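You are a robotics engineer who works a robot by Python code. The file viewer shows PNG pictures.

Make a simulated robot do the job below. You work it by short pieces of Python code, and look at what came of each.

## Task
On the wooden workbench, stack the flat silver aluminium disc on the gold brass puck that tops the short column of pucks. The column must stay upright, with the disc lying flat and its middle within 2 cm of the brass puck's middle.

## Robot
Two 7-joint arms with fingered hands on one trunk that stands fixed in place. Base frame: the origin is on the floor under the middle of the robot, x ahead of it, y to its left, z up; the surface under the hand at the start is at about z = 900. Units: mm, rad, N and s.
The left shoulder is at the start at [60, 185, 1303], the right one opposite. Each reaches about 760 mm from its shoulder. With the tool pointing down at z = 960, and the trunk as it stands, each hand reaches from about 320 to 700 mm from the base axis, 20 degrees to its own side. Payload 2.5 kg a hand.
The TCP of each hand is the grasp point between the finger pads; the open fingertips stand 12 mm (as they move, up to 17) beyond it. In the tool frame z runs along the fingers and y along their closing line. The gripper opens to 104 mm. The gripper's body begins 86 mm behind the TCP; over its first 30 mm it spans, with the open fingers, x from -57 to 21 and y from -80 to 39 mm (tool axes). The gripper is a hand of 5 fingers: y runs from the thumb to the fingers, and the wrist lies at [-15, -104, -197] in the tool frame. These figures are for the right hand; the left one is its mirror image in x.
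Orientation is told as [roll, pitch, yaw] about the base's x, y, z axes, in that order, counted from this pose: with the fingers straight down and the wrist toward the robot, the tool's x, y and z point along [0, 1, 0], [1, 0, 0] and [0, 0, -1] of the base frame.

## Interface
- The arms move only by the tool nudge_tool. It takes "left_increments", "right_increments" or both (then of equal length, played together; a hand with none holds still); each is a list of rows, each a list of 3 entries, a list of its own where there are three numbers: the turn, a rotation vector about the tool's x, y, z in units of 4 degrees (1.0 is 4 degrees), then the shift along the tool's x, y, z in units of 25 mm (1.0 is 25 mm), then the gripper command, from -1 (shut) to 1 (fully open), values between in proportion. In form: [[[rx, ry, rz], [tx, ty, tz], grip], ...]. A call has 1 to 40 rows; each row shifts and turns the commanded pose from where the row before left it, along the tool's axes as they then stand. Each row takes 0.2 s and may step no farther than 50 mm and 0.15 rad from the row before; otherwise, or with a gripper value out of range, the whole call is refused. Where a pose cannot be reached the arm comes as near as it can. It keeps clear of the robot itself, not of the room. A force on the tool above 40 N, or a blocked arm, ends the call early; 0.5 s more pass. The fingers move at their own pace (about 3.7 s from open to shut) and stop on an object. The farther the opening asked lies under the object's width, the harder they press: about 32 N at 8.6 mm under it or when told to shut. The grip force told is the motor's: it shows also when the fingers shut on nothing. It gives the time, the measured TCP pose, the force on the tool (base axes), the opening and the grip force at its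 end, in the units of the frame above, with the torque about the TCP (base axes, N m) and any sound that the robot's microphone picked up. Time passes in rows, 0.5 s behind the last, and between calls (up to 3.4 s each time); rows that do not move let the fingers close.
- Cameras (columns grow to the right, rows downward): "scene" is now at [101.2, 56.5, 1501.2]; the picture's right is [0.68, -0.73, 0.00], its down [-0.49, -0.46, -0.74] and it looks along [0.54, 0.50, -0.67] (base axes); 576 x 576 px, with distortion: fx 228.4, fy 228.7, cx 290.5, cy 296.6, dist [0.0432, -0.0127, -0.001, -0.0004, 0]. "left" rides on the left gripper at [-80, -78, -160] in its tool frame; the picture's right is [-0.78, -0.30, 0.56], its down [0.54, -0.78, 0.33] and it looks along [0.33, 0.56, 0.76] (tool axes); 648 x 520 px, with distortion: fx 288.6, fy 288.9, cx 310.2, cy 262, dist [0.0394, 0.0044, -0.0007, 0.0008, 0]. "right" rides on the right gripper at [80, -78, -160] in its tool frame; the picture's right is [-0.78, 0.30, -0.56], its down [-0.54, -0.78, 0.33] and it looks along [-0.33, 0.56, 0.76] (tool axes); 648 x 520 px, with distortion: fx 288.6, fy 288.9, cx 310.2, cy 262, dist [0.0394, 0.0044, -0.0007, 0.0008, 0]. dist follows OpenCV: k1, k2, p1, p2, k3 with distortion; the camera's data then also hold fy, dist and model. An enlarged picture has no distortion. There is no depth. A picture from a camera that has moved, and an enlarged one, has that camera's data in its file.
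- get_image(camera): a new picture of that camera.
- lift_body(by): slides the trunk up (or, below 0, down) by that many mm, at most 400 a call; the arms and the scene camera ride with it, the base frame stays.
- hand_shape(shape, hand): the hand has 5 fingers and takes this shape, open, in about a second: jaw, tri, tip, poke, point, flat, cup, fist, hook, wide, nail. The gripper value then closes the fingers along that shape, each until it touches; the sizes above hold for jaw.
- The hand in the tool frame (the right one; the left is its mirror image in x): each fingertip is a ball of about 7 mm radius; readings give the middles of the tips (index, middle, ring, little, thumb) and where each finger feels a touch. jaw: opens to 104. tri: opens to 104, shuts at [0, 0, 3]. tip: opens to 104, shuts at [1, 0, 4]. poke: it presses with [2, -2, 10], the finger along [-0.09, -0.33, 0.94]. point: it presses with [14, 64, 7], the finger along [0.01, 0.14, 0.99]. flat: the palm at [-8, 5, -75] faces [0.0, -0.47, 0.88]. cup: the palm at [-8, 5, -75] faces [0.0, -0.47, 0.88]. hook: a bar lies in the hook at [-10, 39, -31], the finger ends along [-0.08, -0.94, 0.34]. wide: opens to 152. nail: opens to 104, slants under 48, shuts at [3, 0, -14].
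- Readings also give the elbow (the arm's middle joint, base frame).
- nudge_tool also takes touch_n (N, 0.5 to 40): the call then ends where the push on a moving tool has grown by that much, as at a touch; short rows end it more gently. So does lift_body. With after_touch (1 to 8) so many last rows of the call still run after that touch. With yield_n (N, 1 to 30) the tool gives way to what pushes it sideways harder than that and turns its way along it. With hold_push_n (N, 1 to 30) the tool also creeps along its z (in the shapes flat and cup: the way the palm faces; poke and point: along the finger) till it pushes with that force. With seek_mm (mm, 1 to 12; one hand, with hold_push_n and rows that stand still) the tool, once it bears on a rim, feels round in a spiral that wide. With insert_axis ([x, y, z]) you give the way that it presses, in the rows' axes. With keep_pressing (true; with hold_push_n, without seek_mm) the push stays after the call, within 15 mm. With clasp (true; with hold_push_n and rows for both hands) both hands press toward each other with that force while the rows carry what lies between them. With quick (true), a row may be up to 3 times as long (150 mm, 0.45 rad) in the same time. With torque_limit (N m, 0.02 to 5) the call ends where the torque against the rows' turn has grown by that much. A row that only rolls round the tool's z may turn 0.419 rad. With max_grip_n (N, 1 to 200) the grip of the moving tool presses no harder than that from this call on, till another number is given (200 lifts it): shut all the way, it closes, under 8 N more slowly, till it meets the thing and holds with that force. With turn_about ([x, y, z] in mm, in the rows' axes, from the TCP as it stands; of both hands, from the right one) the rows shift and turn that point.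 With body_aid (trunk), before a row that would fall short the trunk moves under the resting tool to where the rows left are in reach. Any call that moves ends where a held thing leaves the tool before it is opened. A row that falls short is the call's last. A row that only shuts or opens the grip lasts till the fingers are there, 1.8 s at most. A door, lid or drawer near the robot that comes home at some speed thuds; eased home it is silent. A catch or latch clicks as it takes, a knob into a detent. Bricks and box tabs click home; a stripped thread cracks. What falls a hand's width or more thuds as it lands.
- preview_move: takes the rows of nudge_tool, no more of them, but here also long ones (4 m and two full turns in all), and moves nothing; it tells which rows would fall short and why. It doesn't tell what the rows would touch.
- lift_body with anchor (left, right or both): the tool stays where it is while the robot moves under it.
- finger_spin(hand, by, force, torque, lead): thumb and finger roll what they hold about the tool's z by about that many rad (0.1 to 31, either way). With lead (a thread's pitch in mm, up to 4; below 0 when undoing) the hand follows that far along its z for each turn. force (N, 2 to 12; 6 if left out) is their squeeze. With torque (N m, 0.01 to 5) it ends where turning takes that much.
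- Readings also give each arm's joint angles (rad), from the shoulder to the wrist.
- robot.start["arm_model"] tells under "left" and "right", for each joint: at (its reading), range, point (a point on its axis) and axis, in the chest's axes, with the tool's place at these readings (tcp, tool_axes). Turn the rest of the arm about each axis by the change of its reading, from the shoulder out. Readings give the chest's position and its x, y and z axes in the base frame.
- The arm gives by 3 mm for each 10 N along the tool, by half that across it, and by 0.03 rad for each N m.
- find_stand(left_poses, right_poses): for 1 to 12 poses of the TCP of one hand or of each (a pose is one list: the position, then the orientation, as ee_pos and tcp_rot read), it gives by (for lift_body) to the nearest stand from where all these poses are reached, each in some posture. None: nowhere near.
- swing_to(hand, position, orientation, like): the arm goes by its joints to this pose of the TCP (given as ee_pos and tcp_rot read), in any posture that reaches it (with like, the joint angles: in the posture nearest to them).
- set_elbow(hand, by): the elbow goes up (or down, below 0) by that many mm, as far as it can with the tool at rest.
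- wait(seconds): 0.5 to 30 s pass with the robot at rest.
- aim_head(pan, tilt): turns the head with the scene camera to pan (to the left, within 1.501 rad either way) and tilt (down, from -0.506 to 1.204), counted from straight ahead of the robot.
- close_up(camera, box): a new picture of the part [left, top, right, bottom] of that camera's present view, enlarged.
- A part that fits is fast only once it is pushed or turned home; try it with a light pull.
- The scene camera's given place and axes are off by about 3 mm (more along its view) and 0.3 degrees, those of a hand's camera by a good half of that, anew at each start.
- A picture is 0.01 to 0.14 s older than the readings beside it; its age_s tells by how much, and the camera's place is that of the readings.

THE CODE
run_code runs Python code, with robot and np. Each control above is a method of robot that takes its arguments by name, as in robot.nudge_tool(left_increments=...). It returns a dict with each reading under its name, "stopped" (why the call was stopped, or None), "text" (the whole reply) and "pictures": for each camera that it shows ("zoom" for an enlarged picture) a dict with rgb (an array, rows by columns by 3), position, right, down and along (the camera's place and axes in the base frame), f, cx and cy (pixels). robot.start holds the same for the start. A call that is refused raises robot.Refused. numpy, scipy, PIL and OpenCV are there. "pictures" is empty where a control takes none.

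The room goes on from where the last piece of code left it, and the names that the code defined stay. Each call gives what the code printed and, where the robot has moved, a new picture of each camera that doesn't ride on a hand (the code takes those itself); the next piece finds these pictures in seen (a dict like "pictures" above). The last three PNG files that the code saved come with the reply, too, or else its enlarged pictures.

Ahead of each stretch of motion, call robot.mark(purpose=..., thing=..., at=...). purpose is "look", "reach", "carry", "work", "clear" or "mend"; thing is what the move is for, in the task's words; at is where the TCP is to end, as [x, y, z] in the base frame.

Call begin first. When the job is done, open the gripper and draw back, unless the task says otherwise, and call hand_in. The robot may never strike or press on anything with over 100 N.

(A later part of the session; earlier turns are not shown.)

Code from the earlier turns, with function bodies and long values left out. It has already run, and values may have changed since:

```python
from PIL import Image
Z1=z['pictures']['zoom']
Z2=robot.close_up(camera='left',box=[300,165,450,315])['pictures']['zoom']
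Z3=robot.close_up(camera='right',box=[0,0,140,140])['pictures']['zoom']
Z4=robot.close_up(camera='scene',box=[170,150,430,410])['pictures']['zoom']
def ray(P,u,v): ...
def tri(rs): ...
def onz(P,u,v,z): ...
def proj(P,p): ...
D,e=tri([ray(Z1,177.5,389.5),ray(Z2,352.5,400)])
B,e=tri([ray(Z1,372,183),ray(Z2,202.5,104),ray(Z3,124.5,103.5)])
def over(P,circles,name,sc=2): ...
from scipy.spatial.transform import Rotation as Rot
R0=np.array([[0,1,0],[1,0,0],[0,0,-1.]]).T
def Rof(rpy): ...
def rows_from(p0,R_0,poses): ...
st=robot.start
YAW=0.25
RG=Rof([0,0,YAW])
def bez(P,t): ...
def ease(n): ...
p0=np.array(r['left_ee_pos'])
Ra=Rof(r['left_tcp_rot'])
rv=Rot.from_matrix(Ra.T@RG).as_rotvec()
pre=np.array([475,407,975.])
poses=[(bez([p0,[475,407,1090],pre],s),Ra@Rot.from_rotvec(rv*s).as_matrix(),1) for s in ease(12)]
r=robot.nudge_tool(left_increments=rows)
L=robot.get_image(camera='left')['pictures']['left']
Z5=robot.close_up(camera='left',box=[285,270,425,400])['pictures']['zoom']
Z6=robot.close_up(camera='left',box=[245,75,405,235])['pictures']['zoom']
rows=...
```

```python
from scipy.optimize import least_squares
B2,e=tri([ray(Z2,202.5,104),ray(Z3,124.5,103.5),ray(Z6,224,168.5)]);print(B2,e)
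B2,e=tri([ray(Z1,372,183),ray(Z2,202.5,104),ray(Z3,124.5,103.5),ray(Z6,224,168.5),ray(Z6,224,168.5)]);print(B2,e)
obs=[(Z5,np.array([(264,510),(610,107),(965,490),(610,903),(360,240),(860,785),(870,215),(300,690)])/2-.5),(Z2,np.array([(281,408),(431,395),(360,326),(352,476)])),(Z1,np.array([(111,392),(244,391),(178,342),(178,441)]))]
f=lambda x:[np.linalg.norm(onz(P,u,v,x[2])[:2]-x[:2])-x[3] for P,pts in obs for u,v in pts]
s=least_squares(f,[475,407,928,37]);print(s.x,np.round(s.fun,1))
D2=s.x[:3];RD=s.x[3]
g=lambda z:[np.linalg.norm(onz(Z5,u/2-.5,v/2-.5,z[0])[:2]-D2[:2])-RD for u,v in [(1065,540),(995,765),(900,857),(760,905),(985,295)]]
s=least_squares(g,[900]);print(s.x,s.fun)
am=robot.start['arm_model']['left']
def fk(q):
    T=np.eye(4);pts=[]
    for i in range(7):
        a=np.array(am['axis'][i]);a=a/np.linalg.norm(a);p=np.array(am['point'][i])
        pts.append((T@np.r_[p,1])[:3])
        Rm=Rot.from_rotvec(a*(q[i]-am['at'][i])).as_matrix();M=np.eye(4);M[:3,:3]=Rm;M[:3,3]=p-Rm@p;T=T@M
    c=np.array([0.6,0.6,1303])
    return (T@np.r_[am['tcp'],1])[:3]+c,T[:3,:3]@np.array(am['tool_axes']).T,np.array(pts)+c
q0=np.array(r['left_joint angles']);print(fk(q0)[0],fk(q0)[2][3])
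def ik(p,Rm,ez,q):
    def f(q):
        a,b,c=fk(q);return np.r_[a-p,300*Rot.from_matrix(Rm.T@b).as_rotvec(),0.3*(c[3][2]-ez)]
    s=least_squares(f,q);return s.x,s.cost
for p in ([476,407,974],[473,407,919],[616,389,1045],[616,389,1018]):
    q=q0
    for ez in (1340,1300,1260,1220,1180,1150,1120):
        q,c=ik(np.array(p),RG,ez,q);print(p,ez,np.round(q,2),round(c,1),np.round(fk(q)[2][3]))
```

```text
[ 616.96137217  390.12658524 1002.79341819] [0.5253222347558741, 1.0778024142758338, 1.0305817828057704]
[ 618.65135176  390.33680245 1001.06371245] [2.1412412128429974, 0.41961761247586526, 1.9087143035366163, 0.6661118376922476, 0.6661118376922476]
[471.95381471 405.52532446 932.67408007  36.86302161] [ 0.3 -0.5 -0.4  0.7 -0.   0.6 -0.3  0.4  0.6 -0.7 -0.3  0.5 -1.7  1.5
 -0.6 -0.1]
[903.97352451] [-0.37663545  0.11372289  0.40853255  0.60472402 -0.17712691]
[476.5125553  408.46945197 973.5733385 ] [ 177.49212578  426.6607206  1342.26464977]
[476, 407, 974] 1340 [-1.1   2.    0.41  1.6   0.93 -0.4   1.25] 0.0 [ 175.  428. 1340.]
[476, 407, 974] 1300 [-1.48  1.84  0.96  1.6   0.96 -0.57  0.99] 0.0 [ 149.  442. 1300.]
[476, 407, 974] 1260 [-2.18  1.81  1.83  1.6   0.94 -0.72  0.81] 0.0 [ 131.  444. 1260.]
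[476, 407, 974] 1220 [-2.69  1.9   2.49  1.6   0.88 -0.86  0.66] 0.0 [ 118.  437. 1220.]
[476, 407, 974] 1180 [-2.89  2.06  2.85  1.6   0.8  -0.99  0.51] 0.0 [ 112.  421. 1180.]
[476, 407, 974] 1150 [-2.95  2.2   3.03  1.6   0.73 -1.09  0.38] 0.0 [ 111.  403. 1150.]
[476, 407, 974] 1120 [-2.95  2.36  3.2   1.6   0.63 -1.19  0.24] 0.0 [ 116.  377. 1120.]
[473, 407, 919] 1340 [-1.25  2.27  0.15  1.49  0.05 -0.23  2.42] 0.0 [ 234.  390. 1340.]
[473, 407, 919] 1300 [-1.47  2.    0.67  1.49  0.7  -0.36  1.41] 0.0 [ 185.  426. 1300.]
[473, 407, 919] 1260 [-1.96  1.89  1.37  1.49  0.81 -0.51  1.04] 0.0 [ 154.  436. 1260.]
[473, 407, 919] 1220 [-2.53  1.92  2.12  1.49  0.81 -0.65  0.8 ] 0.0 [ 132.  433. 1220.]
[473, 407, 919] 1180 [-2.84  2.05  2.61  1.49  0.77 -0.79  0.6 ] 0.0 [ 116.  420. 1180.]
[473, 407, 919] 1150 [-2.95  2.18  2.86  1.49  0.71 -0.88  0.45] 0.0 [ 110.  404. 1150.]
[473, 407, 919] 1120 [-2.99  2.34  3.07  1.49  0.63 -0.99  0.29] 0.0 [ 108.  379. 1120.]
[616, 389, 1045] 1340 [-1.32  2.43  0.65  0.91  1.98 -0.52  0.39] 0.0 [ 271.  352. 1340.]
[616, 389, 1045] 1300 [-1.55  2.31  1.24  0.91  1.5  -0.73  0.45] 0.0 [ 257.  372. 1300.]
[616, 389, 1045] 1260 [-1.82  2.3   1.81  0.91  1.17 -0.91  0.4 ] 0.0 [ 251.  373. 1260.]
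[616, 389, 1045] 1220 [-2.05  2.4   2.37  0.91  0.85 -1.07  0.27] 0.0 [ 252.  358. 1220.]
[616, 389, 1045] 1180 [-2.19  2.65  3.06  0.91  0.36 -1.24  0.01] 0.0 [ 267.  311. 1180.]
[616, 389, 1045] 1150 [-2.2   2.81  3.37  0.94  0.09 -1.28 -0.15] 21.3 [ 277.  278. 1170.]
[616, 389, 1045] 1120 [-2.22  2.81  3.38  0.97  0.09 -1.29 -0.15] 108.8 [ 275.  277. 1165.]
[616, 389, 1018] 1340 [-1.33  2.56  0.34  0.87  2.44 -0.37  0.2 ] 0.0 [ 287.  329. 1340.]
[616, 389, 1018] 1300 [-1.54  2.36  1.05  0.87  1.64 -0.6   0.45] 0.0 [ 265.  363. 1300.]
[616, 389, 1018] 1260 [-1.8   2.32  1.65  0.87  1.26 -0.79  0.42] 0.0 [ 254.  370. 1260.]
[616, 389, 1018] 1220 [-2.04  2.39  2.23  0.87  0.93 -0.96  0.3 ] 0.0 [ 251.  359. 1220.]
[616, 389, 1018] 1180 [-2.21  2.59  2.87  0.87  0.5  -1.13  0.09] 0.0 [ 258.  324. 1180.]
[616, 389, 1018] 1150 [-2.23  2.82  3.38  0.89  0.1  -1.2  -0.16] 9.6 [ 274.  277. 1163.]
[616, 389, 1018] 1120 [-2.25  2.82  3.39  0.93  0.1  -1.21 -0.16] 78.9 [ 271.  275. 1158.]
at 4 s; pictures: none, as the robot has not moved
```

```python
from scipy.optimize import minimize
rng=np.array(am['range'])
def best(p,Rm,q):
    def con(x):
        a,b,c=fk(x[:7]);return np.r_[(a-p)/300,Rot.from_matrix(Rm.T@b).as_rotvec()]
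    s=minimize(lambda x:-x[7]+0.002*np.sum((x[:7]-q)**2),np.r_[q,0],constraints=[{'type':'eq','fun':con},{'type':'ineq','fun':lambda x:np.r_[x[:7]-rng[:,0]-x[7],rng[:,1]-x[:7]-x[7]]}],method='SLSQP',options={'maxiter':200})
    return s.x[:7],s.x[7],s.success
for dz in (0,-53,-100):
  for yaw in (0.25,0.5,0.8):
    for p in ([472,406,921],[472,406,1000],[530,400,1045],[617,390,1045],[617,390,1020],[617,390,1080]):
        q,m,ok=best(np.array(p)-[0,0,dz],Rof([0,0,yaw]),q0)
        print(dz,yaw,p,np.round(q,2),round(m,2),ok,np.round(fk(q)[2][3]+[0,0,dz]))
```

```text
0 0.25 [472, 406, 921] [-1.22  2.37  0.03  1.5  -0.24 -0.25  2.83] -0.07 True [ 249.  374. 1350.]
0 0.25 [472, 406, 1000] [-0.86  2.22  0.01  1.67  0.78 -0.23  1.65] 0.3 True [ 198.  400. 1396.]
0 0.25 [530, 400, 1045] [-0.91  2.32  0.16  1.46  1.64 -0.29  0.86] 0.25 True [ 219.  381. 1402.]
0 0.25 [617, 390, 1045] [-1.23  2.64  0.12  0.9   2.83 -0.36 -0.02] -0.07 True [ 291.  313. 1365.]
0 0.25 [617, 390, 1020] [-1.3   2.67  0.07  0.86  3.01 -0.33 -0.14] -0.15 True [ 298.  307. 1348.]
0 0.25 [617, 390, 1080] [-1.15  2.56  0.27  0.93  2.48 -0.46  0.17] 0.0 True [ 277.  329. 1379.]
0 0.5 [472, 406, 921] [-1.23  2.45  0.02  1.55  0.28 -0.36  2.62] -0.07 True [ 264.  357. 1355.]
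0 0.5 [472, 406, 1000] [-0.88  2.3   0.03  1.71  0.81 -0.42  1.91] 0.27 True [ 212.  387. 1402.]
0 0.5 [530, 400, 1045] [-0.93  2.34  0.23  1.5   1.34 -0.48  1.36] 0.22 True [ 226.  376. 1402.]
0 0.5 [617, 390, 1045] [-1.23  2.64  0.23  0.94  2.17 -0.45  0.76] -0.07 True [ 292.  311. 1365.]
0 0.5 [617, 390, 1020] [-1.29  2.7   0.12  0.9   2.37 -0.36  0.68] -0.14 True [ 302.  298. 1352.]
0 0.5 [617, 390, 1080] [-1.16  2.57  0.37  0.97  2.01 -0.56  0.78] -0.0 True [ 280.  326. 1379.]
0 0.8 [472, 406, 921] [-1.25  2.58  0.01  1.55  0.73 -0.46  2.56] -0.1 True [ 283.  330. 1357.]
0 0.8 [472, 406, 1000] [-0.94  2.36  0.12  1.71  0.99 -0.64  2.04] 0.21 True [ 228.  375. 1400.]
0 0.8 [530, 400, 1045] [-0.98  2.4   0.31  1.48  1.33 -0.71  1.66] 0.17 True [ 240.  364. 1399.]
0 0.8 [617, 390, 1045] [-1.27  2.69  0.32  0.88  1.93 -0.66  1.21] -0.12 True [ 301.  299. 1357.]
0 0.8 [617, 390, 1020] [-1.33  2.74  0.21  0.84  2.06 -0.58  1.2 ] -0.18 True [ 309.  286. 1344.]
0 0.8 [617, 390, 1080] [-1.21  2.62  0.45  0.91  1.81 -0.78  1.19] -0.06 True [ 290.  312. 1371.]
-53 0.25 [472, 406, 921] [-0.98  2.27  0.02  1.62  0.41 -0.21  2.06] 0.18 True [ 215.  393. 1330.]
-53 0.25 [472, 406, 1000] [-0.63  2.04  0.1   1.73  1.26 -0.46  1.  ] 0.52 True [ 150.  425. 1339.]
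-53 0.25 [530, 400, 1045] [-0.78  2.2   0.31  1.49  1.66 -0.53  0.7 ] 0.37 True [ 189.  401. 1352.]
-53 0.25 [617, 390, 1045] [-1.12  2.53  0.34  0.94  2.37 -0.52  0.22] 0.04 True [ 271.  335. 1332.]
-53 0.25 [617, 390, 1020] [-1.16  2.58  0.24  0.93  2.54 -0.44  0.14] -0.01 True [ 280.  326. 1324.]
-53 0.25 [617, 390, 1080] [-1.07  2.48  0.47  0.93  2.22 -0.64  0.27] 0.08 True [ 261.  344. 1340.]
-53 0.5 [472, 406, 921] [-0.99  2.36  0.01  1.67  0.61 -0.38  2.18] 0.16 True [ 233.  375. 1338.]
-53 0.5 [472, 406, 1000] [-0.68  2.1   0.16  1.77  1.09 -0.64  1.42] 0.47 True [ 164.  417. 1345.]
-53 0.5 [530, 400, 1045] [-0.81  2.23  0.37  1.53  1.42 -0.69  1.15] 0.34 True [ 197.  395. 1354.]
-53 0.5 [617, 390, 1045] [-1.13  2.54  0.43  0.97  1.96 -0.63  0.78] 0.02 True [ 274.  331. 1331.]
-53 0.5 [617, 390, 1020] [-1.17  2.58  0.34  0.96  2.04 -0.54  0.78] -0.02 True [ 282.  323. 1324.]
-53 0.5 [617, 390, 1080] [-1.08  2.5   0.55  0.97  1.88 -0.75  0.75] 0.07 True [ 265.  339. 1339.]
-53 0.8 [472, 406, 921] [-1.04  2.45  0.06  1.67  0.91 -0.55  2.23] 0.12 True [ 251.  357. 1339.]
-53 0.8 [472, 406, 1000] [-0.78  2.19  0.24  1.77  1.11 -0.84  1.75] 0.38 True [ 187.  403. 1351.]
-53 0.8 [530, 400, 1045] [-0.88  2.3   0.45  1.51  1.36 -0.89  1.49] 0.27 True [ 215.  382. 1354.]
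-53 0.8 [617, 390, 1045] [-1.18  2.6   0.52  0.92  1.76 -0.83  1.17] -0.03 True [ 286.  317. 1323.]
-53 0.8 [617, 390, 1020] [-1.22  2.63  0.43  0.9   1.83 -0.75  1.2 ] -0.07 True [ 292.  310. 1315.]
-53 0.8 [617, 390, 1080] [-1.14  2.56  0.64  0.91  1.7  -0.94  1.12] 0.01 True [ 278.  324. 1331.]
-100 0.25 [472, 406, 921] [-0.76  2.17  0.02  1.7   1.04 -0.29  1.34] 0.39 True [ 181.  408. 1300.]
-100 0.25 [472, 406, 1000] [-0.5   1.91  0.23  1.75  1.36 -0.71  0.78] 0.66 True [ 123.  439. 1277.]
-100 0.25 [530, 400, 1045] [-0.72  2.13  0.45  1.48  1.66 -0.72  0.61] 0.44 True [ 173.  410. 1305.]
-100 0.25 [617, 390, 1045] [-1.06  2.47  0.51  0.92  2.18 -0.68  0.27] 0.09 True [ 259.  346. 1295.]
-100 0.25 [617, 390, 1020] [-1.08  2.5   0.42  0.93  2.26 -0.6   0.26] 0.07 True [ 265.  341. 1290.]
-100 0.25 [617, 390, 1080] [-1.03  2.45  0.64  0.88  2.08 -0.81  0.27] 0.12 True [ 254.  349. 1299.]
-100 0.5 [472, 406, 921] [-0.8   2.21  0.08  1.74  0.95 -0.5   1.67] 0.35 True [ 191.  401. 1302.]
-100 0.5 [472, 406, 1000] [-0.56  1.98  0.28  1.79  1.21 -0.84  1.19] 0.59 True [ 136.  432. 1287.]
-100 0.5 [530, 400, 1045] [-0.75  2.16  0.5   1.51  1.47 -0.86  1.02] 0.4 True [ 182.  404. 1307.]
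-100 0.5 [617, 390, 1045] [-1.07  2.49  0.59  0.96  1.86 -0.79  0.73] 0.08 True [ 263.  341. 1294.]
-100 0.5 [617, 390, 1020] [-1.1   2.51  0.51  0.97  1.9  -0.7   0.76] 0.05 True [ 268.  337. 1289.]
-100 0.5 [617, 390, 1080] [-1.05  2.47  0.72  0.92  1.8  -0.91  0.69] 0.1 True [ 258.  344. 1298.]
-100 0.8 [472, 406, 921] [-0.87  2.29  0.17  1.74  1.05 -0.72  1.91] 0.28 True [ 211.  387. 1303.]
-100 0.8 [472, 406, 1000] [-0.67  2.08  0.36  1.79  1.18 -1.01  1.56] 0.48 True [ 161.  418. 1300.]
-100 0.8 [530, 400, 1045] [-0.82  2.24  0.57  1.5   1.39 -1.05  1.37] 0.33 True [ 201.  391. 1310.]
-100 0.8 [617, 390, 1045] [-1.13  2.55  0.68  0.9   1.68 -0.98  1.1 ] 0.02 True [ 276.  326. 1286.]
-100 0.8 [617, 390, 1020] [-1.16  2.57  0.59  0.91  1.72 -0.9   1.14] -0.0 True [ 281.  322. 1282.]
-100 0.8 [617, 390, 1080] [-1.12  2.53  0.81  0.86  1.62 -1.09  1.04] 0.03 True [ 273.  328. 1291.]
at 4 s; pictures: none, as the robot has not moved
```

```python
tips=np.array([[-7.5,66,10],[9.7,66,11],[0,-67,10]])
for tgt in ([472,406,975],[472,406,990]):
  qn=np.array([0.25,1.08,-0.29,1.6,0.8,-0.99,0.51])
  for ez in (1220,1180,1150,1120,1090):
    qn,c=ik(np.array(tgt),RG,ez,qn);print('target',tgt,ez,np.round(qn,2),round(c,2))
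    for t in np.linspace(0,1,7)[1:-1]:
        a,b,c=fk(q0+(qn-q0)*t);print('   ',np.round(a),np.round(Rot.from_matrix(b@R0.T).as_euler('xyz'),2),np.round((a+tips@b.T)[:,2].min()),np.round((a+tips@b.T)[:,0].max()))
for dz in (-100,-150,-200):
  for yaw in (0.0,0.25):
    for p in ([617,390,1045],[617,390,1020],[617,390,1080]):
        q,m,ok=best(np.array(p)-[0,0,dz],Rof([0,0,yaw]),q0)
        print(dz,yaw,p,np.round(q,2),round(m,2),ok,np.round(fk(q)[2][3]+[0,0,dz]))
```

```text
target [472, 406, 975] 1220 [ 0.41  1.24 -0.61  1.63  0.87 -0.86  0.66] 0.0
    [ 459.  475. 1002.] [ 0.08 -0.05  0.34] 989.0 524.0
    [ 435.  513. 1011.] [ 0.1  -0.07  0.42] 996.0 499.0
    [ 420.  522. 1003.] [ 0.09 -0.06  0.46] 989.0 482.0
    [421. 503. 986.] [ 0.06 -0.03  0.45] 974.0 483.0
    [439. 463. 974.] [ 0.02 -0.    0.38] 964.0 504.0
target [472, 406, 975] 1180 [ 0.22  1.09 -0.27  1.63  0.8  -1.    0.51] 0.0
    [ 460.  475. 1002.] [ 0.08 -0.06  0.34] 989.0 525.0
    [ 437.  514. 1011.] [ 0.12 -0.08  0.41] 996.0 501.0
    [ 421.  524. 1003.] [ 0.11 -0.07  0.46] 989.0 484.0
    [421. 507. 987.] [ 0.08 -0.04  0.45] 975.0 484.0
    [439. 466. 974.] [ 0.04 -0.01  0.38] 964.0 503.0
target [472, 406, 975] 1150 [ 0.17  0.95 -0.09  1.63  0.73 -1.1   0.39] 0.0
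    [ 460.  478. 1004.] [ 0.09 -0.07  0.34] 990.0 525.0
    [ 436.  519. 1014.] [ 0.13 -0.09  0.42] 998.0 500.0
    [ 419.  530. 1005.] [ 0.13 -0.08  0.46] 990.0 482.0
    [418. 513. 987.] [ 0.1  -0.05  0.45] 974.0 481.0
    [437. 469. 973.] [ 0.05 -0.01  0.38] 963.0 501.0
target [472, 406, 975] 1120 [ 0.17  0.79  0.07  1.63  0.63 -1.2   0.25] 0.0
    [ 461.  483. 1008.] [ 0.1  -0.08  0.34] 992.0 526.0
    [ 435.  528. 1018.] [ 0.14 -0.11  0.42] 1001.0 498.0
    [ 416.  540. 1008.] [ 0.15 -0.1   0.47] 992.0 478.0
    [414. 521. 988.] [ 0.11 -0.06  0.46] 974.0 477.0
    [435. 475. 973.] [ 0.06 -0.02  0.39] 962.0 498.0
target [472, 406, 975] 1090 [ 0.21  0.59  0.24  1.63  0.5  -1.31  0.06] 0.0
    [ 462.  490. 1014.] [ 0.11 -0.1   0.34] 997.0 527.0
    [ 434.  541. 1027.] [ 0.17 -0.15  0.42] 1008.0 497.0
    [ 411.  556. 1015.] [ 0.18 -0.13  0.48] 997.0 473.0
    [409. 535. 991.] [ 0.14 -0.08  0.48] 976.0 471.0
    [431. 483. 973.] [ 0.08 -0.03  0.41] 961.0 495.0
target [472, 406, 990] 1220 [ 0.38  1.24 -0.53  1.65  0.89 -0.92  0.63] 0.0
    [ 460.  472. 1004.] [ 0.08 -0.05  0.34] 990.0 525.0
    [ 438.  509. 1015.] [ 0.11 -0.07  0.42] 1000.0 502.0
    [ 424.  518. 1009.] [ 0.1  -0.06  0.46] 995.0 486.0
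    [424. 500. 996.] [ 0.07 -0.03  0.45] 984.0 487.0
    [442. 461. 987.] [ 0.03 -0.01  0.38] 976.0 506.0
target [472, 406, 990] 1180 [ 0.22  1.08 -0.22  1.65  0.81 -1.05  0.49] 0.0
    [ 461.  473. 1004.] [ 0.08 -0.06  0.34] 990.0 526.0
    [ 439.  511. 1015.] [ 0.12 -0.08  0.41] 1000.0 503.0
    [ 424.  521. 1010.] [ 0.11 -0.07  0.45] 995.0 487.0
    [424. 504. 997.] [ 0.08 -0.04  0.45] 984.0 486.0
    [441. 464. 987.] [ 0.04 -0.01  0.38] 976.0 505.0
target [472, 406, 990] 1150 [ 0.18  0.94 -0.05  1.65  0.73 -1.15  0.38] 0.0
    [ 461.  477. 1006.] [ 0.09 -0.07  0.34] 992.0 526.0
    [ 438.  517. 1018.] [ 0.13 -0.09  0.42] 1001.0 502.0
    [ 421.  528. 1011.] [ 0.13 -0.08  0.46] 996.0 484.0
    [420. 510. 996.] [ 0.1  -0.05  0.45] 983.0 483.0
    [439. 468. 986.] [ 0.05 -0.01  0.38] 975.0 503.0
target [472, 406, 990] 1120 [ 0.19  0.78  0.1   1.65  0.63 -1.26  0.24] 0.0
    [ 461.  482. 1010.] [ 0.1  -0.08  0.34] 994.0 526.0
    [ 436.  527. 1022.] [ 0.15 -0.11  0.42] 1005.0 500.0
    [ 417.  539. 1014.] [ 0.15 -0.1   0.47] 998.0 480.0
    [416. 520. 997.] [ 0.12 -0.06  0.47] 983.0 479.0
    [436. 473. 985.] [ 0.06 -0.02  0.39] 974.0 500.0
target [472, 406, 990] 1090 [ 0.24  0.57  0.27  1.65  0.49 -1.37  0.04] 0.0
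    [ 463.  490. 1016.] [ 0.12 -0.11  0.34] 999.0 528.0
    [ 435.  540. 1032.] [ 0.17 -0.15  0.42] 1012.0 498.0
    [ 413.  555. 1022.] [ 0.18 -0.14  0.48] 1003.0 475.0
    [ 411.  535. 1001.] [ 0.15 -0.09  0.48] 985.0 472.0
    [432. 483. 985.] [ 0.08 -0.03  0.41] 973.0 496.0
-100 0.0 [617, 390, 1045] [-1.08  2.5   0.4   0.8   2.66 -0.7  -0.31] 0.07 True [ 264.  341. 1290.]
-100 0.0 [617, 390, 1020] [-1.11  2.53  0.3   0.81  2.81 -0.63 -0.38] 0.04 True [ 270.  336. 1285.]
-100 0.0 [617, 390, 1080] [-1.06  2.47  0.54  0.75  2.49 -0.82 -0.24] 0.09 True [ 259.  345. 1295.]
-100 0.25 [617, 390, 1045] [-1.06  2.47  0.51  0.92  2.18 -0.68  0.27] 0.09 True [ 259.  346. 1295.]
-100 0.25 [617, 390, 1020] [-1.08  2.5   0.42  0.93  2.26 -0.6   0.26] 0.07 True [ 265.  341. 1290.]
-100 0.25 [617, 390, 1080] [-1.03  2.45  0.64  0.88  2.08 -0.81  0.27] 0.12 True [ 254.  349. 1299.]
-150 0.0 [617, 390, 1045] [-1.06  2.47  0.61  0.72  2.43 -0.87 -0.23] 0.1 True [ 259.  345. 1246.]
-150 0.0 [617, 390, 1020] [-1.06  2.48  0.5   0.77  2.53 -0.78 -0.26] 0.09 True [ 260.  344. 1244.]
-150 0.0 [617, 390, 1080] [-1.07  2.48  0.77  0.61  2.3  -1.01 -0.22] 0.09 True [ 262.  340. 1248.]
-150 0.25 [617, 390, 1045] [-1.03  2.44  0.7   0.85  2.05 -0.86  0.26] 0.12 True [ 253.  349. 1251.]
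-150 0.25 [617, 390, 1020] [-1.04  2.45  0.6   0.89  2.11 -0.77  0.27] 0.11 True [ 255.  348. 1248.]
-150 0.25 [617, 390, 1080] [-1.04  2.45  0.85  0.77  1.97 -0.99  0.23] 0.12 True [ 255.  346. 1252.]
-200 0.0 [617, 390, 1045] [-1.08  2.5   0.86  0.54  2.24 -1.07 -0.23] 0.07 True [ 265.  336. 1197.]
-200 0.0 [617, 390, 1020] [-1.06  2.47  0.72  0.65  2.34 -0.97 -0.22] 0.09 True [ 260.  342. 1197.]
-200 0.0 [617, 390, 1080] [-1.12  2.69  0.29  0.15  2.93 -1.24 -0.42] -10058227662896.05 False [ 291.  297. 1192.]
-200 0.25 [617, 390, 1045] [-1.05  2.46  0.93  0.72  1.92 -1.05  0.21] 0.11 True [ 257.  343. 1203.]
-200 0.25 [617, 390, 1020] [-1.03  2.45  0.8   0.8   1.99 -0.96  0.24] 0.12 True [ 254.  348. 1202.]
-200 0.25 [617, 390, 1080] [-1.1   2.51  1.19  0.55  1.76 -1.21  0.14] 0.06 True [ 267.  330. 1201.]
at 4 s; pictures: none, as the robot has not moved
```

```python
p0=np.array(r['left_ee_pos']);Ra=Rof(r['left_tcp_rot'])
for yaw in (0.15,0.25,0.35):
  for zt in (1045,1060,1075):
    Ry=Rof([0,0,yaw]);rv=Rot.from_matrix(Ra.T@Ry).as_rotvec()
    poses=[(bez([p0,[472,406,zt+53],[500,403,zt+53+15],[617,390,zt+53]],s),Ra@Rot.from_rotvec(rv*s).as_matrix(),1) for s in ease(14)]
    print(yaw,zt,robot.preview_move(left_increments=rows_from(p0,Ra,poses))['text'].split('\n')[0])
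```

```text
0.15 1045 every row is in reach
0.15 1060 every row is in reach
0.15 1075 every row is in reach
0.25 1045 every row is in reach
0.25 1060 every row is in reach
0.25 1075 every row is in reach
0.35 1045 every row is in reach
0.35 1060 every row is in reach
0.35 1075 every row is in reach
at 4 s; pictures: scene
```

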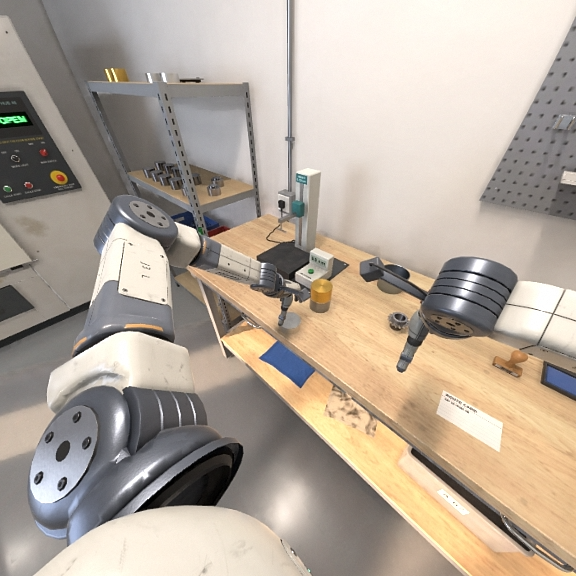

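```python
def show(r):
    for k in ('stopped','time_s','left_ee_pos','left_tcp_rot','left_wrist_force','left_torque','left_finger_gap','left_grip_force','left_fingertips','left_joint angles','chest position'): print(k,r.get(k))
    print([l for l in r['text'].split('\n') if not l.startswith(('left_ee','left_tcp','left_wrist','left_torque','left_finger','left_grip','left_joint','left_elbow','left_shape','right_','chest','head','time','trunk'))])
robot.mark(purpose='reach',thing='flat silver aluminium disc',at=[472.5,405.5,923])
r=robot.lift_body(by=-51);show(r)
if r['stopped'] is None and np.linalg.norm(r['left_wrist_force'])<3:
    p0=np.array(r['left_ee_pos']);Ra=Rof(r['left_tcp_rot'])
    G=np.array([472.7,405.5,923.3])
    poses=[(G,Ra,0.8),(G,Ra,0.65),(G,Ra,-1)]
    r=robot.nudge_tool(left_increments=rows_from(p0,Ra,poses),max_grip_n=22);show(r)
L=robot.get_image(camera='left')['pictures']['left'];Image.fromarray(L['rgb']).save('l.png')
Image.fromarray(robot.close_up(camera='scene',box=[250,245,350,345])['pictures']['zoom']['rgb']).save('z.png')
```

```text
stopped None
time_s 5.0
left_ee_pos [476.3, 406.9, 924.2]
left_tcp_rot [0.0, 0.003, 0.243]
left_wrist_force [0.1, 0.6, 0.3]
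left_torque [0.02, 0.0, 0.0]
left_finger_gap 101.9
left_grip_force 0.1
left_fingertips [[-7.5, 58.3, 2.7], [9.7, 58.8, 3.7], [25.2, -7.1, -55.0], [36.6, -8.1, -62.6], [0.0, -60.2, 2.5]]
left_joint angles [-1.086, 2.012, 0.377, 1.597, 0.944, -0.377, 1.243]
chest position [-1.1, 0.3, 1251.9]
[]
stopped None
time_s 7.1
left_ee_pos [472.4, 406.2, 922.1]
left_tcp_rot [0.0, 0.003, 0.243]
left_wrist_force [-0.2, 0.1, -0.1]
left_torque [0.01, -0.02, 0.02]
left_finger_gap 72.5
left_grip_force 21.9
left_fingertips [[-9.1, 42.1, 3.7], [9.5, 43.5, 3.9], [24.7, -6.4, -61.3], [36.4, -8.1, -67.4], [-0.1, -41.2, 3.9]]
left_joint angles [-1.084, 2.007, 0.37, 1.613, 0.906, -0.38, 1.278]
chest position [-0.5, 0.2, 1253.0]
['left_mean force: [0.09, -0.04, -0.05]', 'left_touch: [[-7.6, 37.9, 4.1], [9.4, 37.4, 3.3], -, -, [0.5, -36.8, 3.7]]', "left joints allow a turn about the tool's z of: [0.698, -1.047]"]
at 7 s; pictures: scene, l.png, z.png
```

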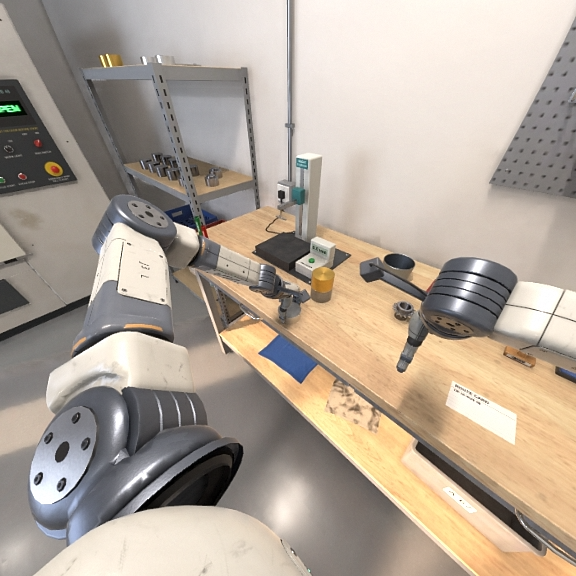

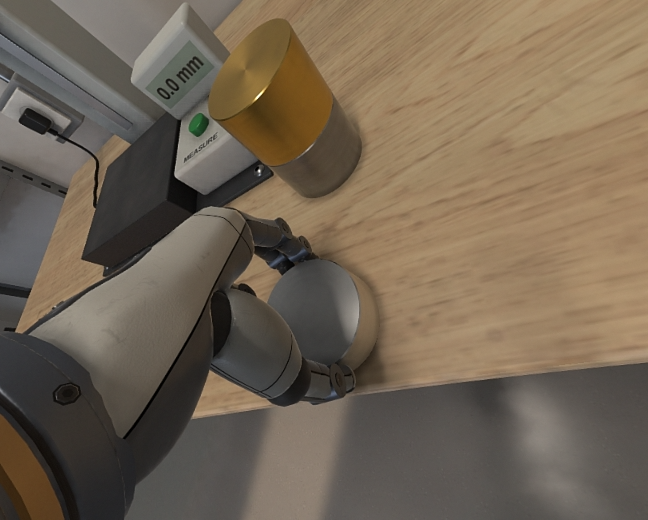

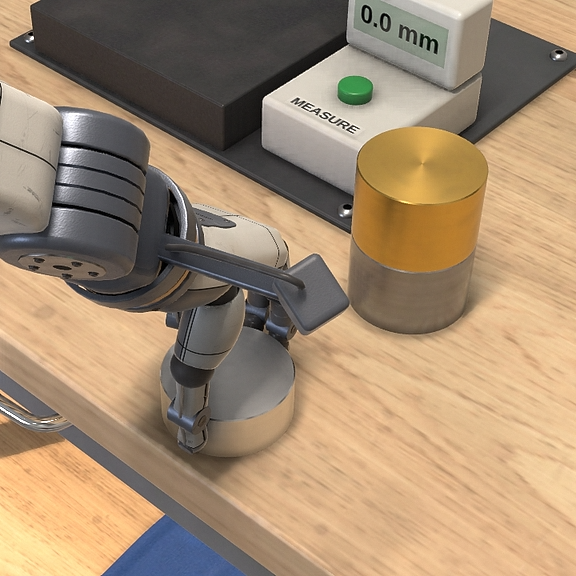

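```python
p0=np.array(r['left_ee_pos']);Ra=Rof(r['left_tcp_rot'])
Lg=L
H=np.array([616.5,389.5,1046])
poses=[(bez([p0,[470,406,1050],[485,404,1072],H],s),Ra,-1) for s in ease(16)]
for p,_,_ in poses: print(np.round(p),'side gap',round(np.linalg.norm(p[:2]-B2[:2])-37.5-58),'above',round(p[2]-1022))
assert all(np.linalg.norm(p[:2]-B2[:2])-37.5-58>20 or p[2]-1022>12 for p,_,_ in poses)
rows=rows_from(p0,Ra,poses)
t=robot.preview_move(left_increments=rows)['text'];print(t)
if t.startswith('every row'):
    robot.mark(purpose='carry',thing='flat silver aluminium disc',at=[616.5,389.5,1022])
    r=robot.nudge_tool(left_increments=rows);show(r)
    L=robot.get_image(camera='left')['pictures']['left'];Image.fromarray(L['rgb']).save('l.png')
    Zs=robot.close_up(camera='scene',box=[272,215,372,315])['pictures']['zoom'];Image.fromarray(Zs['rgb']).save('z.png')
    Rr=robot.get_image(camera='right')['pictures']['right'];Image.fromarray(Rr['rgb']).save('r.png')
```

```text
[472. 406. 931.] side gap 52 above -91
[472. 406. 945.] side gap 52 above -77
[472. 406. 962.] side gap 52 above -60
[473. 406. 981.] side gap 51 above -41
[ 475.  406. 1000.] side gap 48 above -22
[ 479.  405. 1016.] side gap 45 above -6
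[ 485.  404. 1031.] side gap 38 above 9
[ 494.  403. 1042.] side gap 30 above 20
[ 506.  402. 1049.] side gap 18 above 27
[ 521.  400. 1054.] side gap 3 above 32
[ 538.  398. 1056.] side gap -14 above 34
[ 556.  396. 1055.] side gap -33 above 33
[ 575.  394. 1053.] side gap -52 above 31
[ 593.  392. 1050.] side gap -70 above 28
[ 607.  391. 1048.] side gap -84 above 26
[ 616.  390. 1046.] side gap -93 above 24
every row is in reach
left fingertips at the last pose, as now bent (base frame): [[659.0, 391.0, 1042.0], [656.0, 409.0, 1042.0], [603.0, 412.0, 1107.0], [600.0, 423.0, 1113.0], [576.0, 380.0, 1042.0]]
stopped stopped in row 11 (left hand): the held thing left the tool; the commanded pose is now the measured one
time_s 9.6
left_ee_pos [533.3, 397.8, 1055.5]
left_tcp_rot [0.0, 0.007, 0.242]
left_wrist_force [-0.7, 0.1, -0.6]
left_torque [-0.02, -0.01, 0.0]
left_finger_gap 22.3
left_grip_force 0.1
left_fingertips [[-8.1, 18.3, 2.6], [9.3, 18.6, 3.1], [24.7, -6.3, -57.2], [35.7, -7.7, -63.4], [0.1, -13.8, 1.8]]
left_joint angles [-0.785, 2.199, 0.34, 1.461, 1.702, -0.559, 0.646]
chest position [-0.5, 0.1, 1252.9]
["left joints allow a turn about the tool's z of: [0.873, -1.396]", 'stopped in row 11 (left hand): the held thing left the tool; the commanded pose is now the measured one']
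at 10 s; pictures: scene, l.png, z.png, r.png
```

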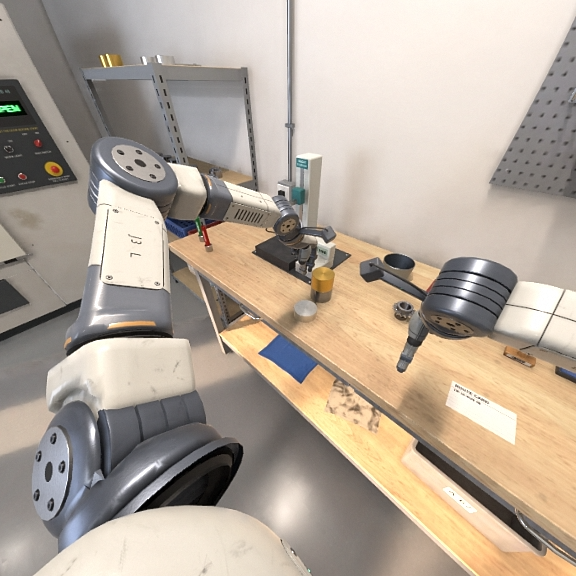

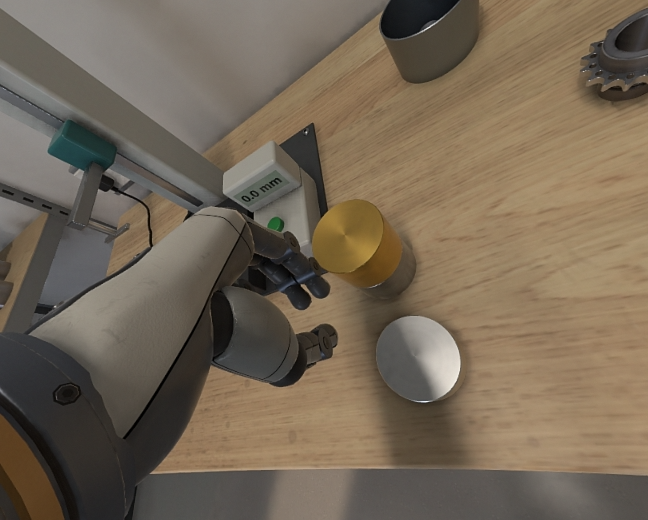

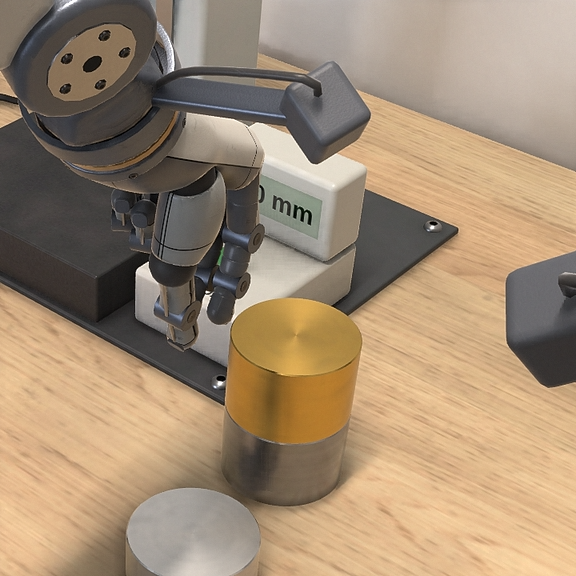

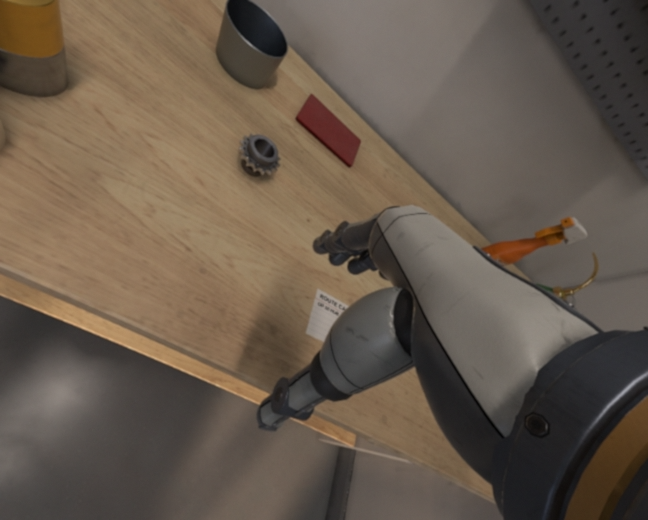

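```python
print(r['text'])
Z7=robot.close_up(camera='left',box=[290,190,490,415])['pictures']['zoom']
Z8=robot.close_up(camera='scene',box=[265,245,361,341])['pictures']['zoom']
Dn=onz(L,416,358,931);print(Dn)
over(Z7,[(Dn,37.3,'red'),((Dn[0],Dn[1],902),37.3,'blue'),(B2,37,'red'),(B2,.2,'red')],'o1.png')
over(Z8,[(Dn,37.3,'red'),((Dn[0],Dn[1],902),37.3,'blue'),(B2,37,'red'),(B2,.2,'red')],'o2.png')
Image.fromarray(Lg['rgb']).crop((220,200,420,420)).resize((1000,1100),Image.LANCZOS).save('g.png')
```

```text
time_s: 9.6
left_ee_pos: [533.3, 397.8, 1055.5]
left_tcp_rot: [0.0, 0.007, 0.242]
left_wrist_force: [-0.7, 0.1, -0.6]
left_torque: [-0.02, -0.01, 0.0]
left_finger_gap: 22.3
left_grip_force: 0.1
left_shape: tri
left_fingertips: [[-8.1, 18.3, 2.6], [9.3, 18.6, 3.1], [24.7, -6.3, -57.2], [35.7, -7.7, -63.4], [0.1, -13.8, 1.8]]
left_joint angles: [-0.785, 2.199, 0.34, 1.461, 1.702, -0.559, 0.646]
left_elbow: [190.6, 400.7, 1352.3]
right_ee_pos: [438.0, 62.2, 1102.6]
right_tcp_rot: [0.002, 0.001, -0.002]
right_wrist_force: [-0.2, 0.6, 0.0]
right_torque: [0.01, -0.04, 0.0]
right_finger_gap: 103.6
right_grip_force: 0.1
right_shape: jaw
right_fingertips: [[6.0, 58.0, 2.5], [-12.1, 58.9, 4.1], [-27.9, 58.9, 0.2], [-42.5, 57.2, -18.9], [0.0, -59.1, 1.1]]
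right_joint angles: [1.799, 0.178, -1.628, 1.792, -2.002, 1.538, -1.506]
right_elbow: [322.5, -213.3, 1312.7]
left joints allow a turn about the tool's z of: [0.873, -1.396]
trunk travel left (down, up): [-647.0, 293.0]
chest position: [-0.5, 0.1, 1252.9]
chest axes: [[1.0, 0.0, -0.0001], [0.0, 1.0, 0.0001], [0.0001, -0.0001, 1.0]]
head pan, tilt: [0.745, 0.738]
stopped in row 11 (left hand): the held thing left the tool; the commanded pose is now the measured one
[509.65541566 372.45607282 931.        ]
at 10 s; pictures: o1.png, o2.png, g.png
```

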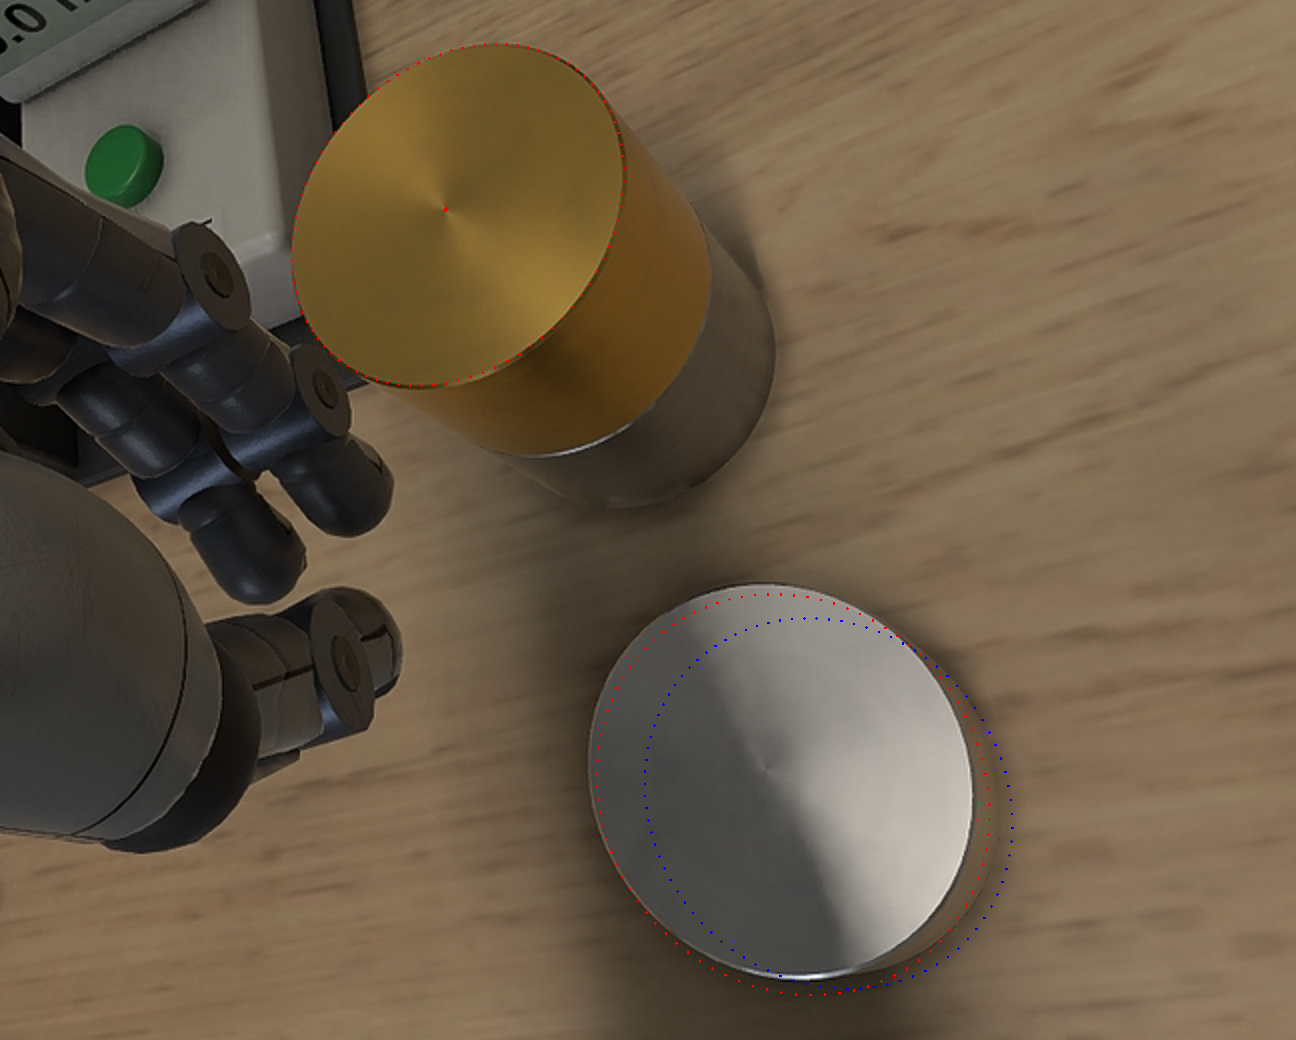

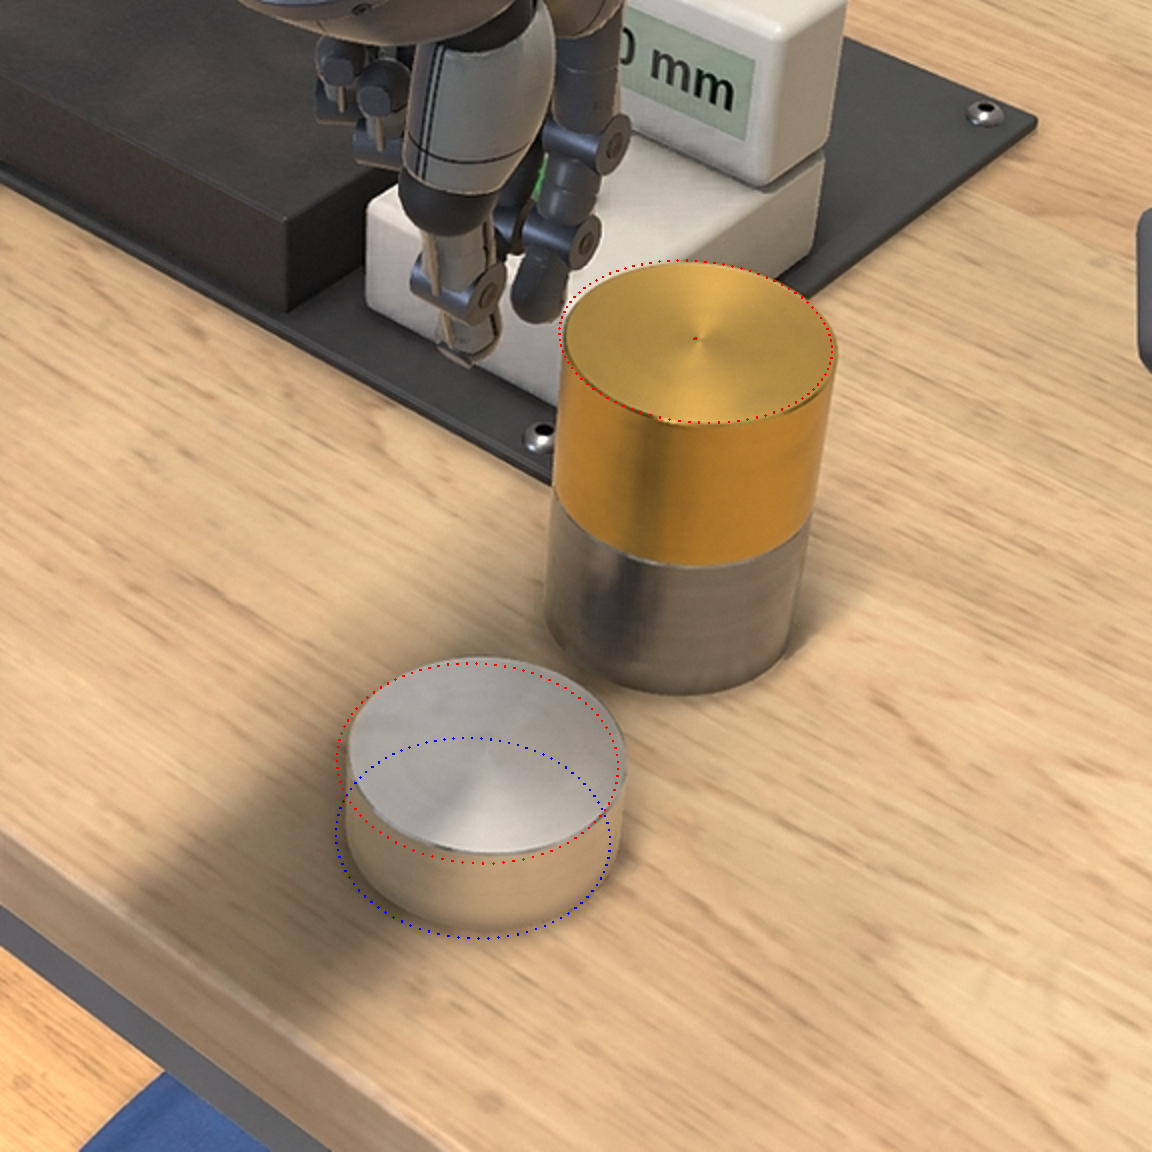

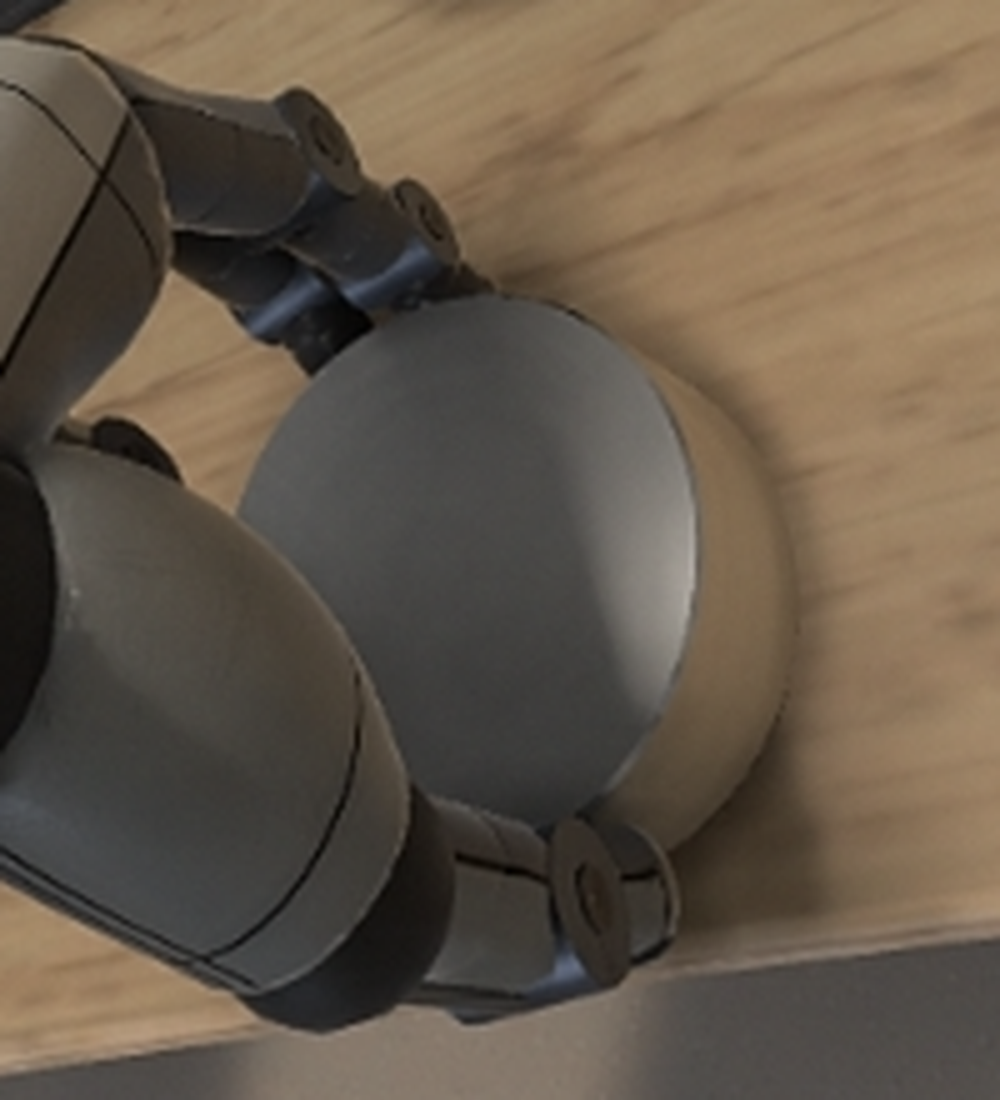

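```python
import cv2
def und(P,pts):
    K=np.array([[P['f'],0,P['cx']],[0,P['fy'],P['cy']],[0,0,1]])
    return cv2.undistortPoints(np.array(pts,float).reshape(-1,1,2),K,P['dist'],P=K).reshape(-1,2)
gp=np.array([(240,515),(310,378),(400,312),(500,296),(590,322),(660,400),(698,530),(680,670),(610,795)])/5+[220,200]-.5
gb=np.array([(770,490),(796,620),(775,735),(700,832)])/5+[220,200]-.5
gp=und(Lg,gp);gb=und(Lg,gb)
Rg=Rof([0,0.003,0.243]);pg=np.array([472.4,406.2,922.1])
for RR in (36,36.8,37.5):
    s=least_squares(lambda x:[np.linalg.norm(onz(Lg,u,v,x[2])[:2]-x[:2])-RR for u,v in gp]+[np.linalg.norm(onz(Lg,u,v,x[3])[:2]-x[:2])-RR for u,v in gb],[472,406,930,901])
    print(RR,np.round(s.x,1),np.round(Rg.T@(s.x[:3]-pg),1),np.round(s.fun,1))
n7=np.array([(588,760),(620,660),(690,600),(765,582),(870,612),(945,695),(975,795),(945,900),(810,980),(690,945),(620,870)])/2-.5
n8=np.array([(347,750),(390,683),(480,656),(580,685),(627,760),(585,830),(490,855),(385,820)])/2-.5
s=least_squares(lambda x:[np.linalg.norm(onz(P,u,v,x[2])[:2]-x[:2])-x[3] for P,pts in [(Z7,n7),(Z8,n8)] for u,v in pts],[512,372,930,37]);print(s.x,np.round(s.fun,1))
for z in (929,931,933): print(onz(Z7,766/2-.5,769/2-.5,z))
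print(tri([ray(Z2,202.5,104),ray(Z3,124.5,103.5),ray(Z6,224,168.5),ray(Z7,222.5,104.8)]))
print(robot.nudge_tool.__doc__)
```

```text
36 [469.2 403.7 935.2 906.6] [ -1.7  -3.8 -13.1] [-1.   0.6  0.6 -0.   0.2 -0.3 -0.2 -0.   0.3 -0.6 -0.3  0.6  0.1]
36.8 [470.4 405.8 932.  902.7] [ 0.1 -2.1 -9.9] [-1.   0.6  0.6 -0.   0.2 -0.3 -0.3 -0.   0.3 -0.6 -0.3  0.6  0.1]
37.5 [471.5 407.6 929.2 899.3] [ 1.6 -0.6 -7.1] [-1.1  0.7  0.6 -0.   0.2 -0.3 -0.3 -0.   0.3 -0.6 -0.3  0.6  0.1]
[512.87331987 373.12418703 931.30994196  37.10125823] [ 0.7  0.  -0.3 -0.2 -0.4 -1.1 -0.5 -0.3  0.8  0.7  0.4 -0.8 -1.2  0.1
  0.6  1.   0.8  0.3 -0.5]
[513.10792615 374.44978291 929.        ]
[512.8529963  373.94734709 931.        ]
[512.59806645 373.44491128 933.        ]
(array([ 617.22624621,  390.09364054, 1002.61747543]), [0.4358216797699018, 1.1556985721518562, 1.022308173649743, 0.42195199050242505])
None
at 10 s; pictures: none, as the robot has not moved
```

```python
Dn=np.array([512.9,373.8,931]);Bc=np.array([617.2,390.1,1002.6])
p0=np.array(r['left_ee_pos']);Ra=Rof(r['left_tcp_rot'])
for yaw in (0.9,1.0,1.1):
    Ry=Rof([0,0,yaw]);G=np.r_[Dn[:2],921]-Ry[:,0]*4.5
    c=Ry.T@(Bc-G)
    print(yaw,np.round(G,1),'column in tool',np.round(c),'clear',[round(np.hypot(c[0]-x,c[1]-y)-47.5) for x,y in [(-7,58),(-10,62),(-14,45)]])
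    for zp in (1000,1020):
        dz=zp-921
        for yp in (0.35,0.6):
            Rp=Rof([0,0,yp])
            poses=[(np.r_[G[:2],1040],Ry,1),(np.r_[G[:2],zp],Ry,1),(np.r_[G[:2],1045+dz],Ry,1),(np.r_[Bc[:2],1045+dz],Rp,1),(np.r_[Bc[:2],1016+dz],Rp,1),(np.r_[Bc[:2],1075+dz],Rp,1)]
            print('  ',zp,yp,robot.preview_move(left_increments=rows_from(p0,Ra,poses))['text'].split('\n')[0])
```

```text
0.9 [516.4 371.  921. ] column in tool [-67.  78. -82.] clear [16, 12, 15]
   1000 0.35 every row is in reach
   1000 0.6 every row is in reach
   1020 0.35 every row is in reach
   1020 0.6 every row is in reach
1.0 [516.7 371.4 921. ] column in tool [-74.  70. -82.] clear [21, 17, 18]
   1000 0.35 every row is in reach
   1000 0.6 every row is in reach
   1020 0.35 every row is in reach
   1020 0.6 every row is in reach
1.1 [516.9 371.8 921. ] column in tool [-81.  62. -82.] clear [27, 24, 22]
   1000 0.35 every row is in reach
   1000 0.6 every row is in reach
   1020 0.35 every row is in reach
   1020 0.6 every row is in reach
at 10 s; pictures: scene
```

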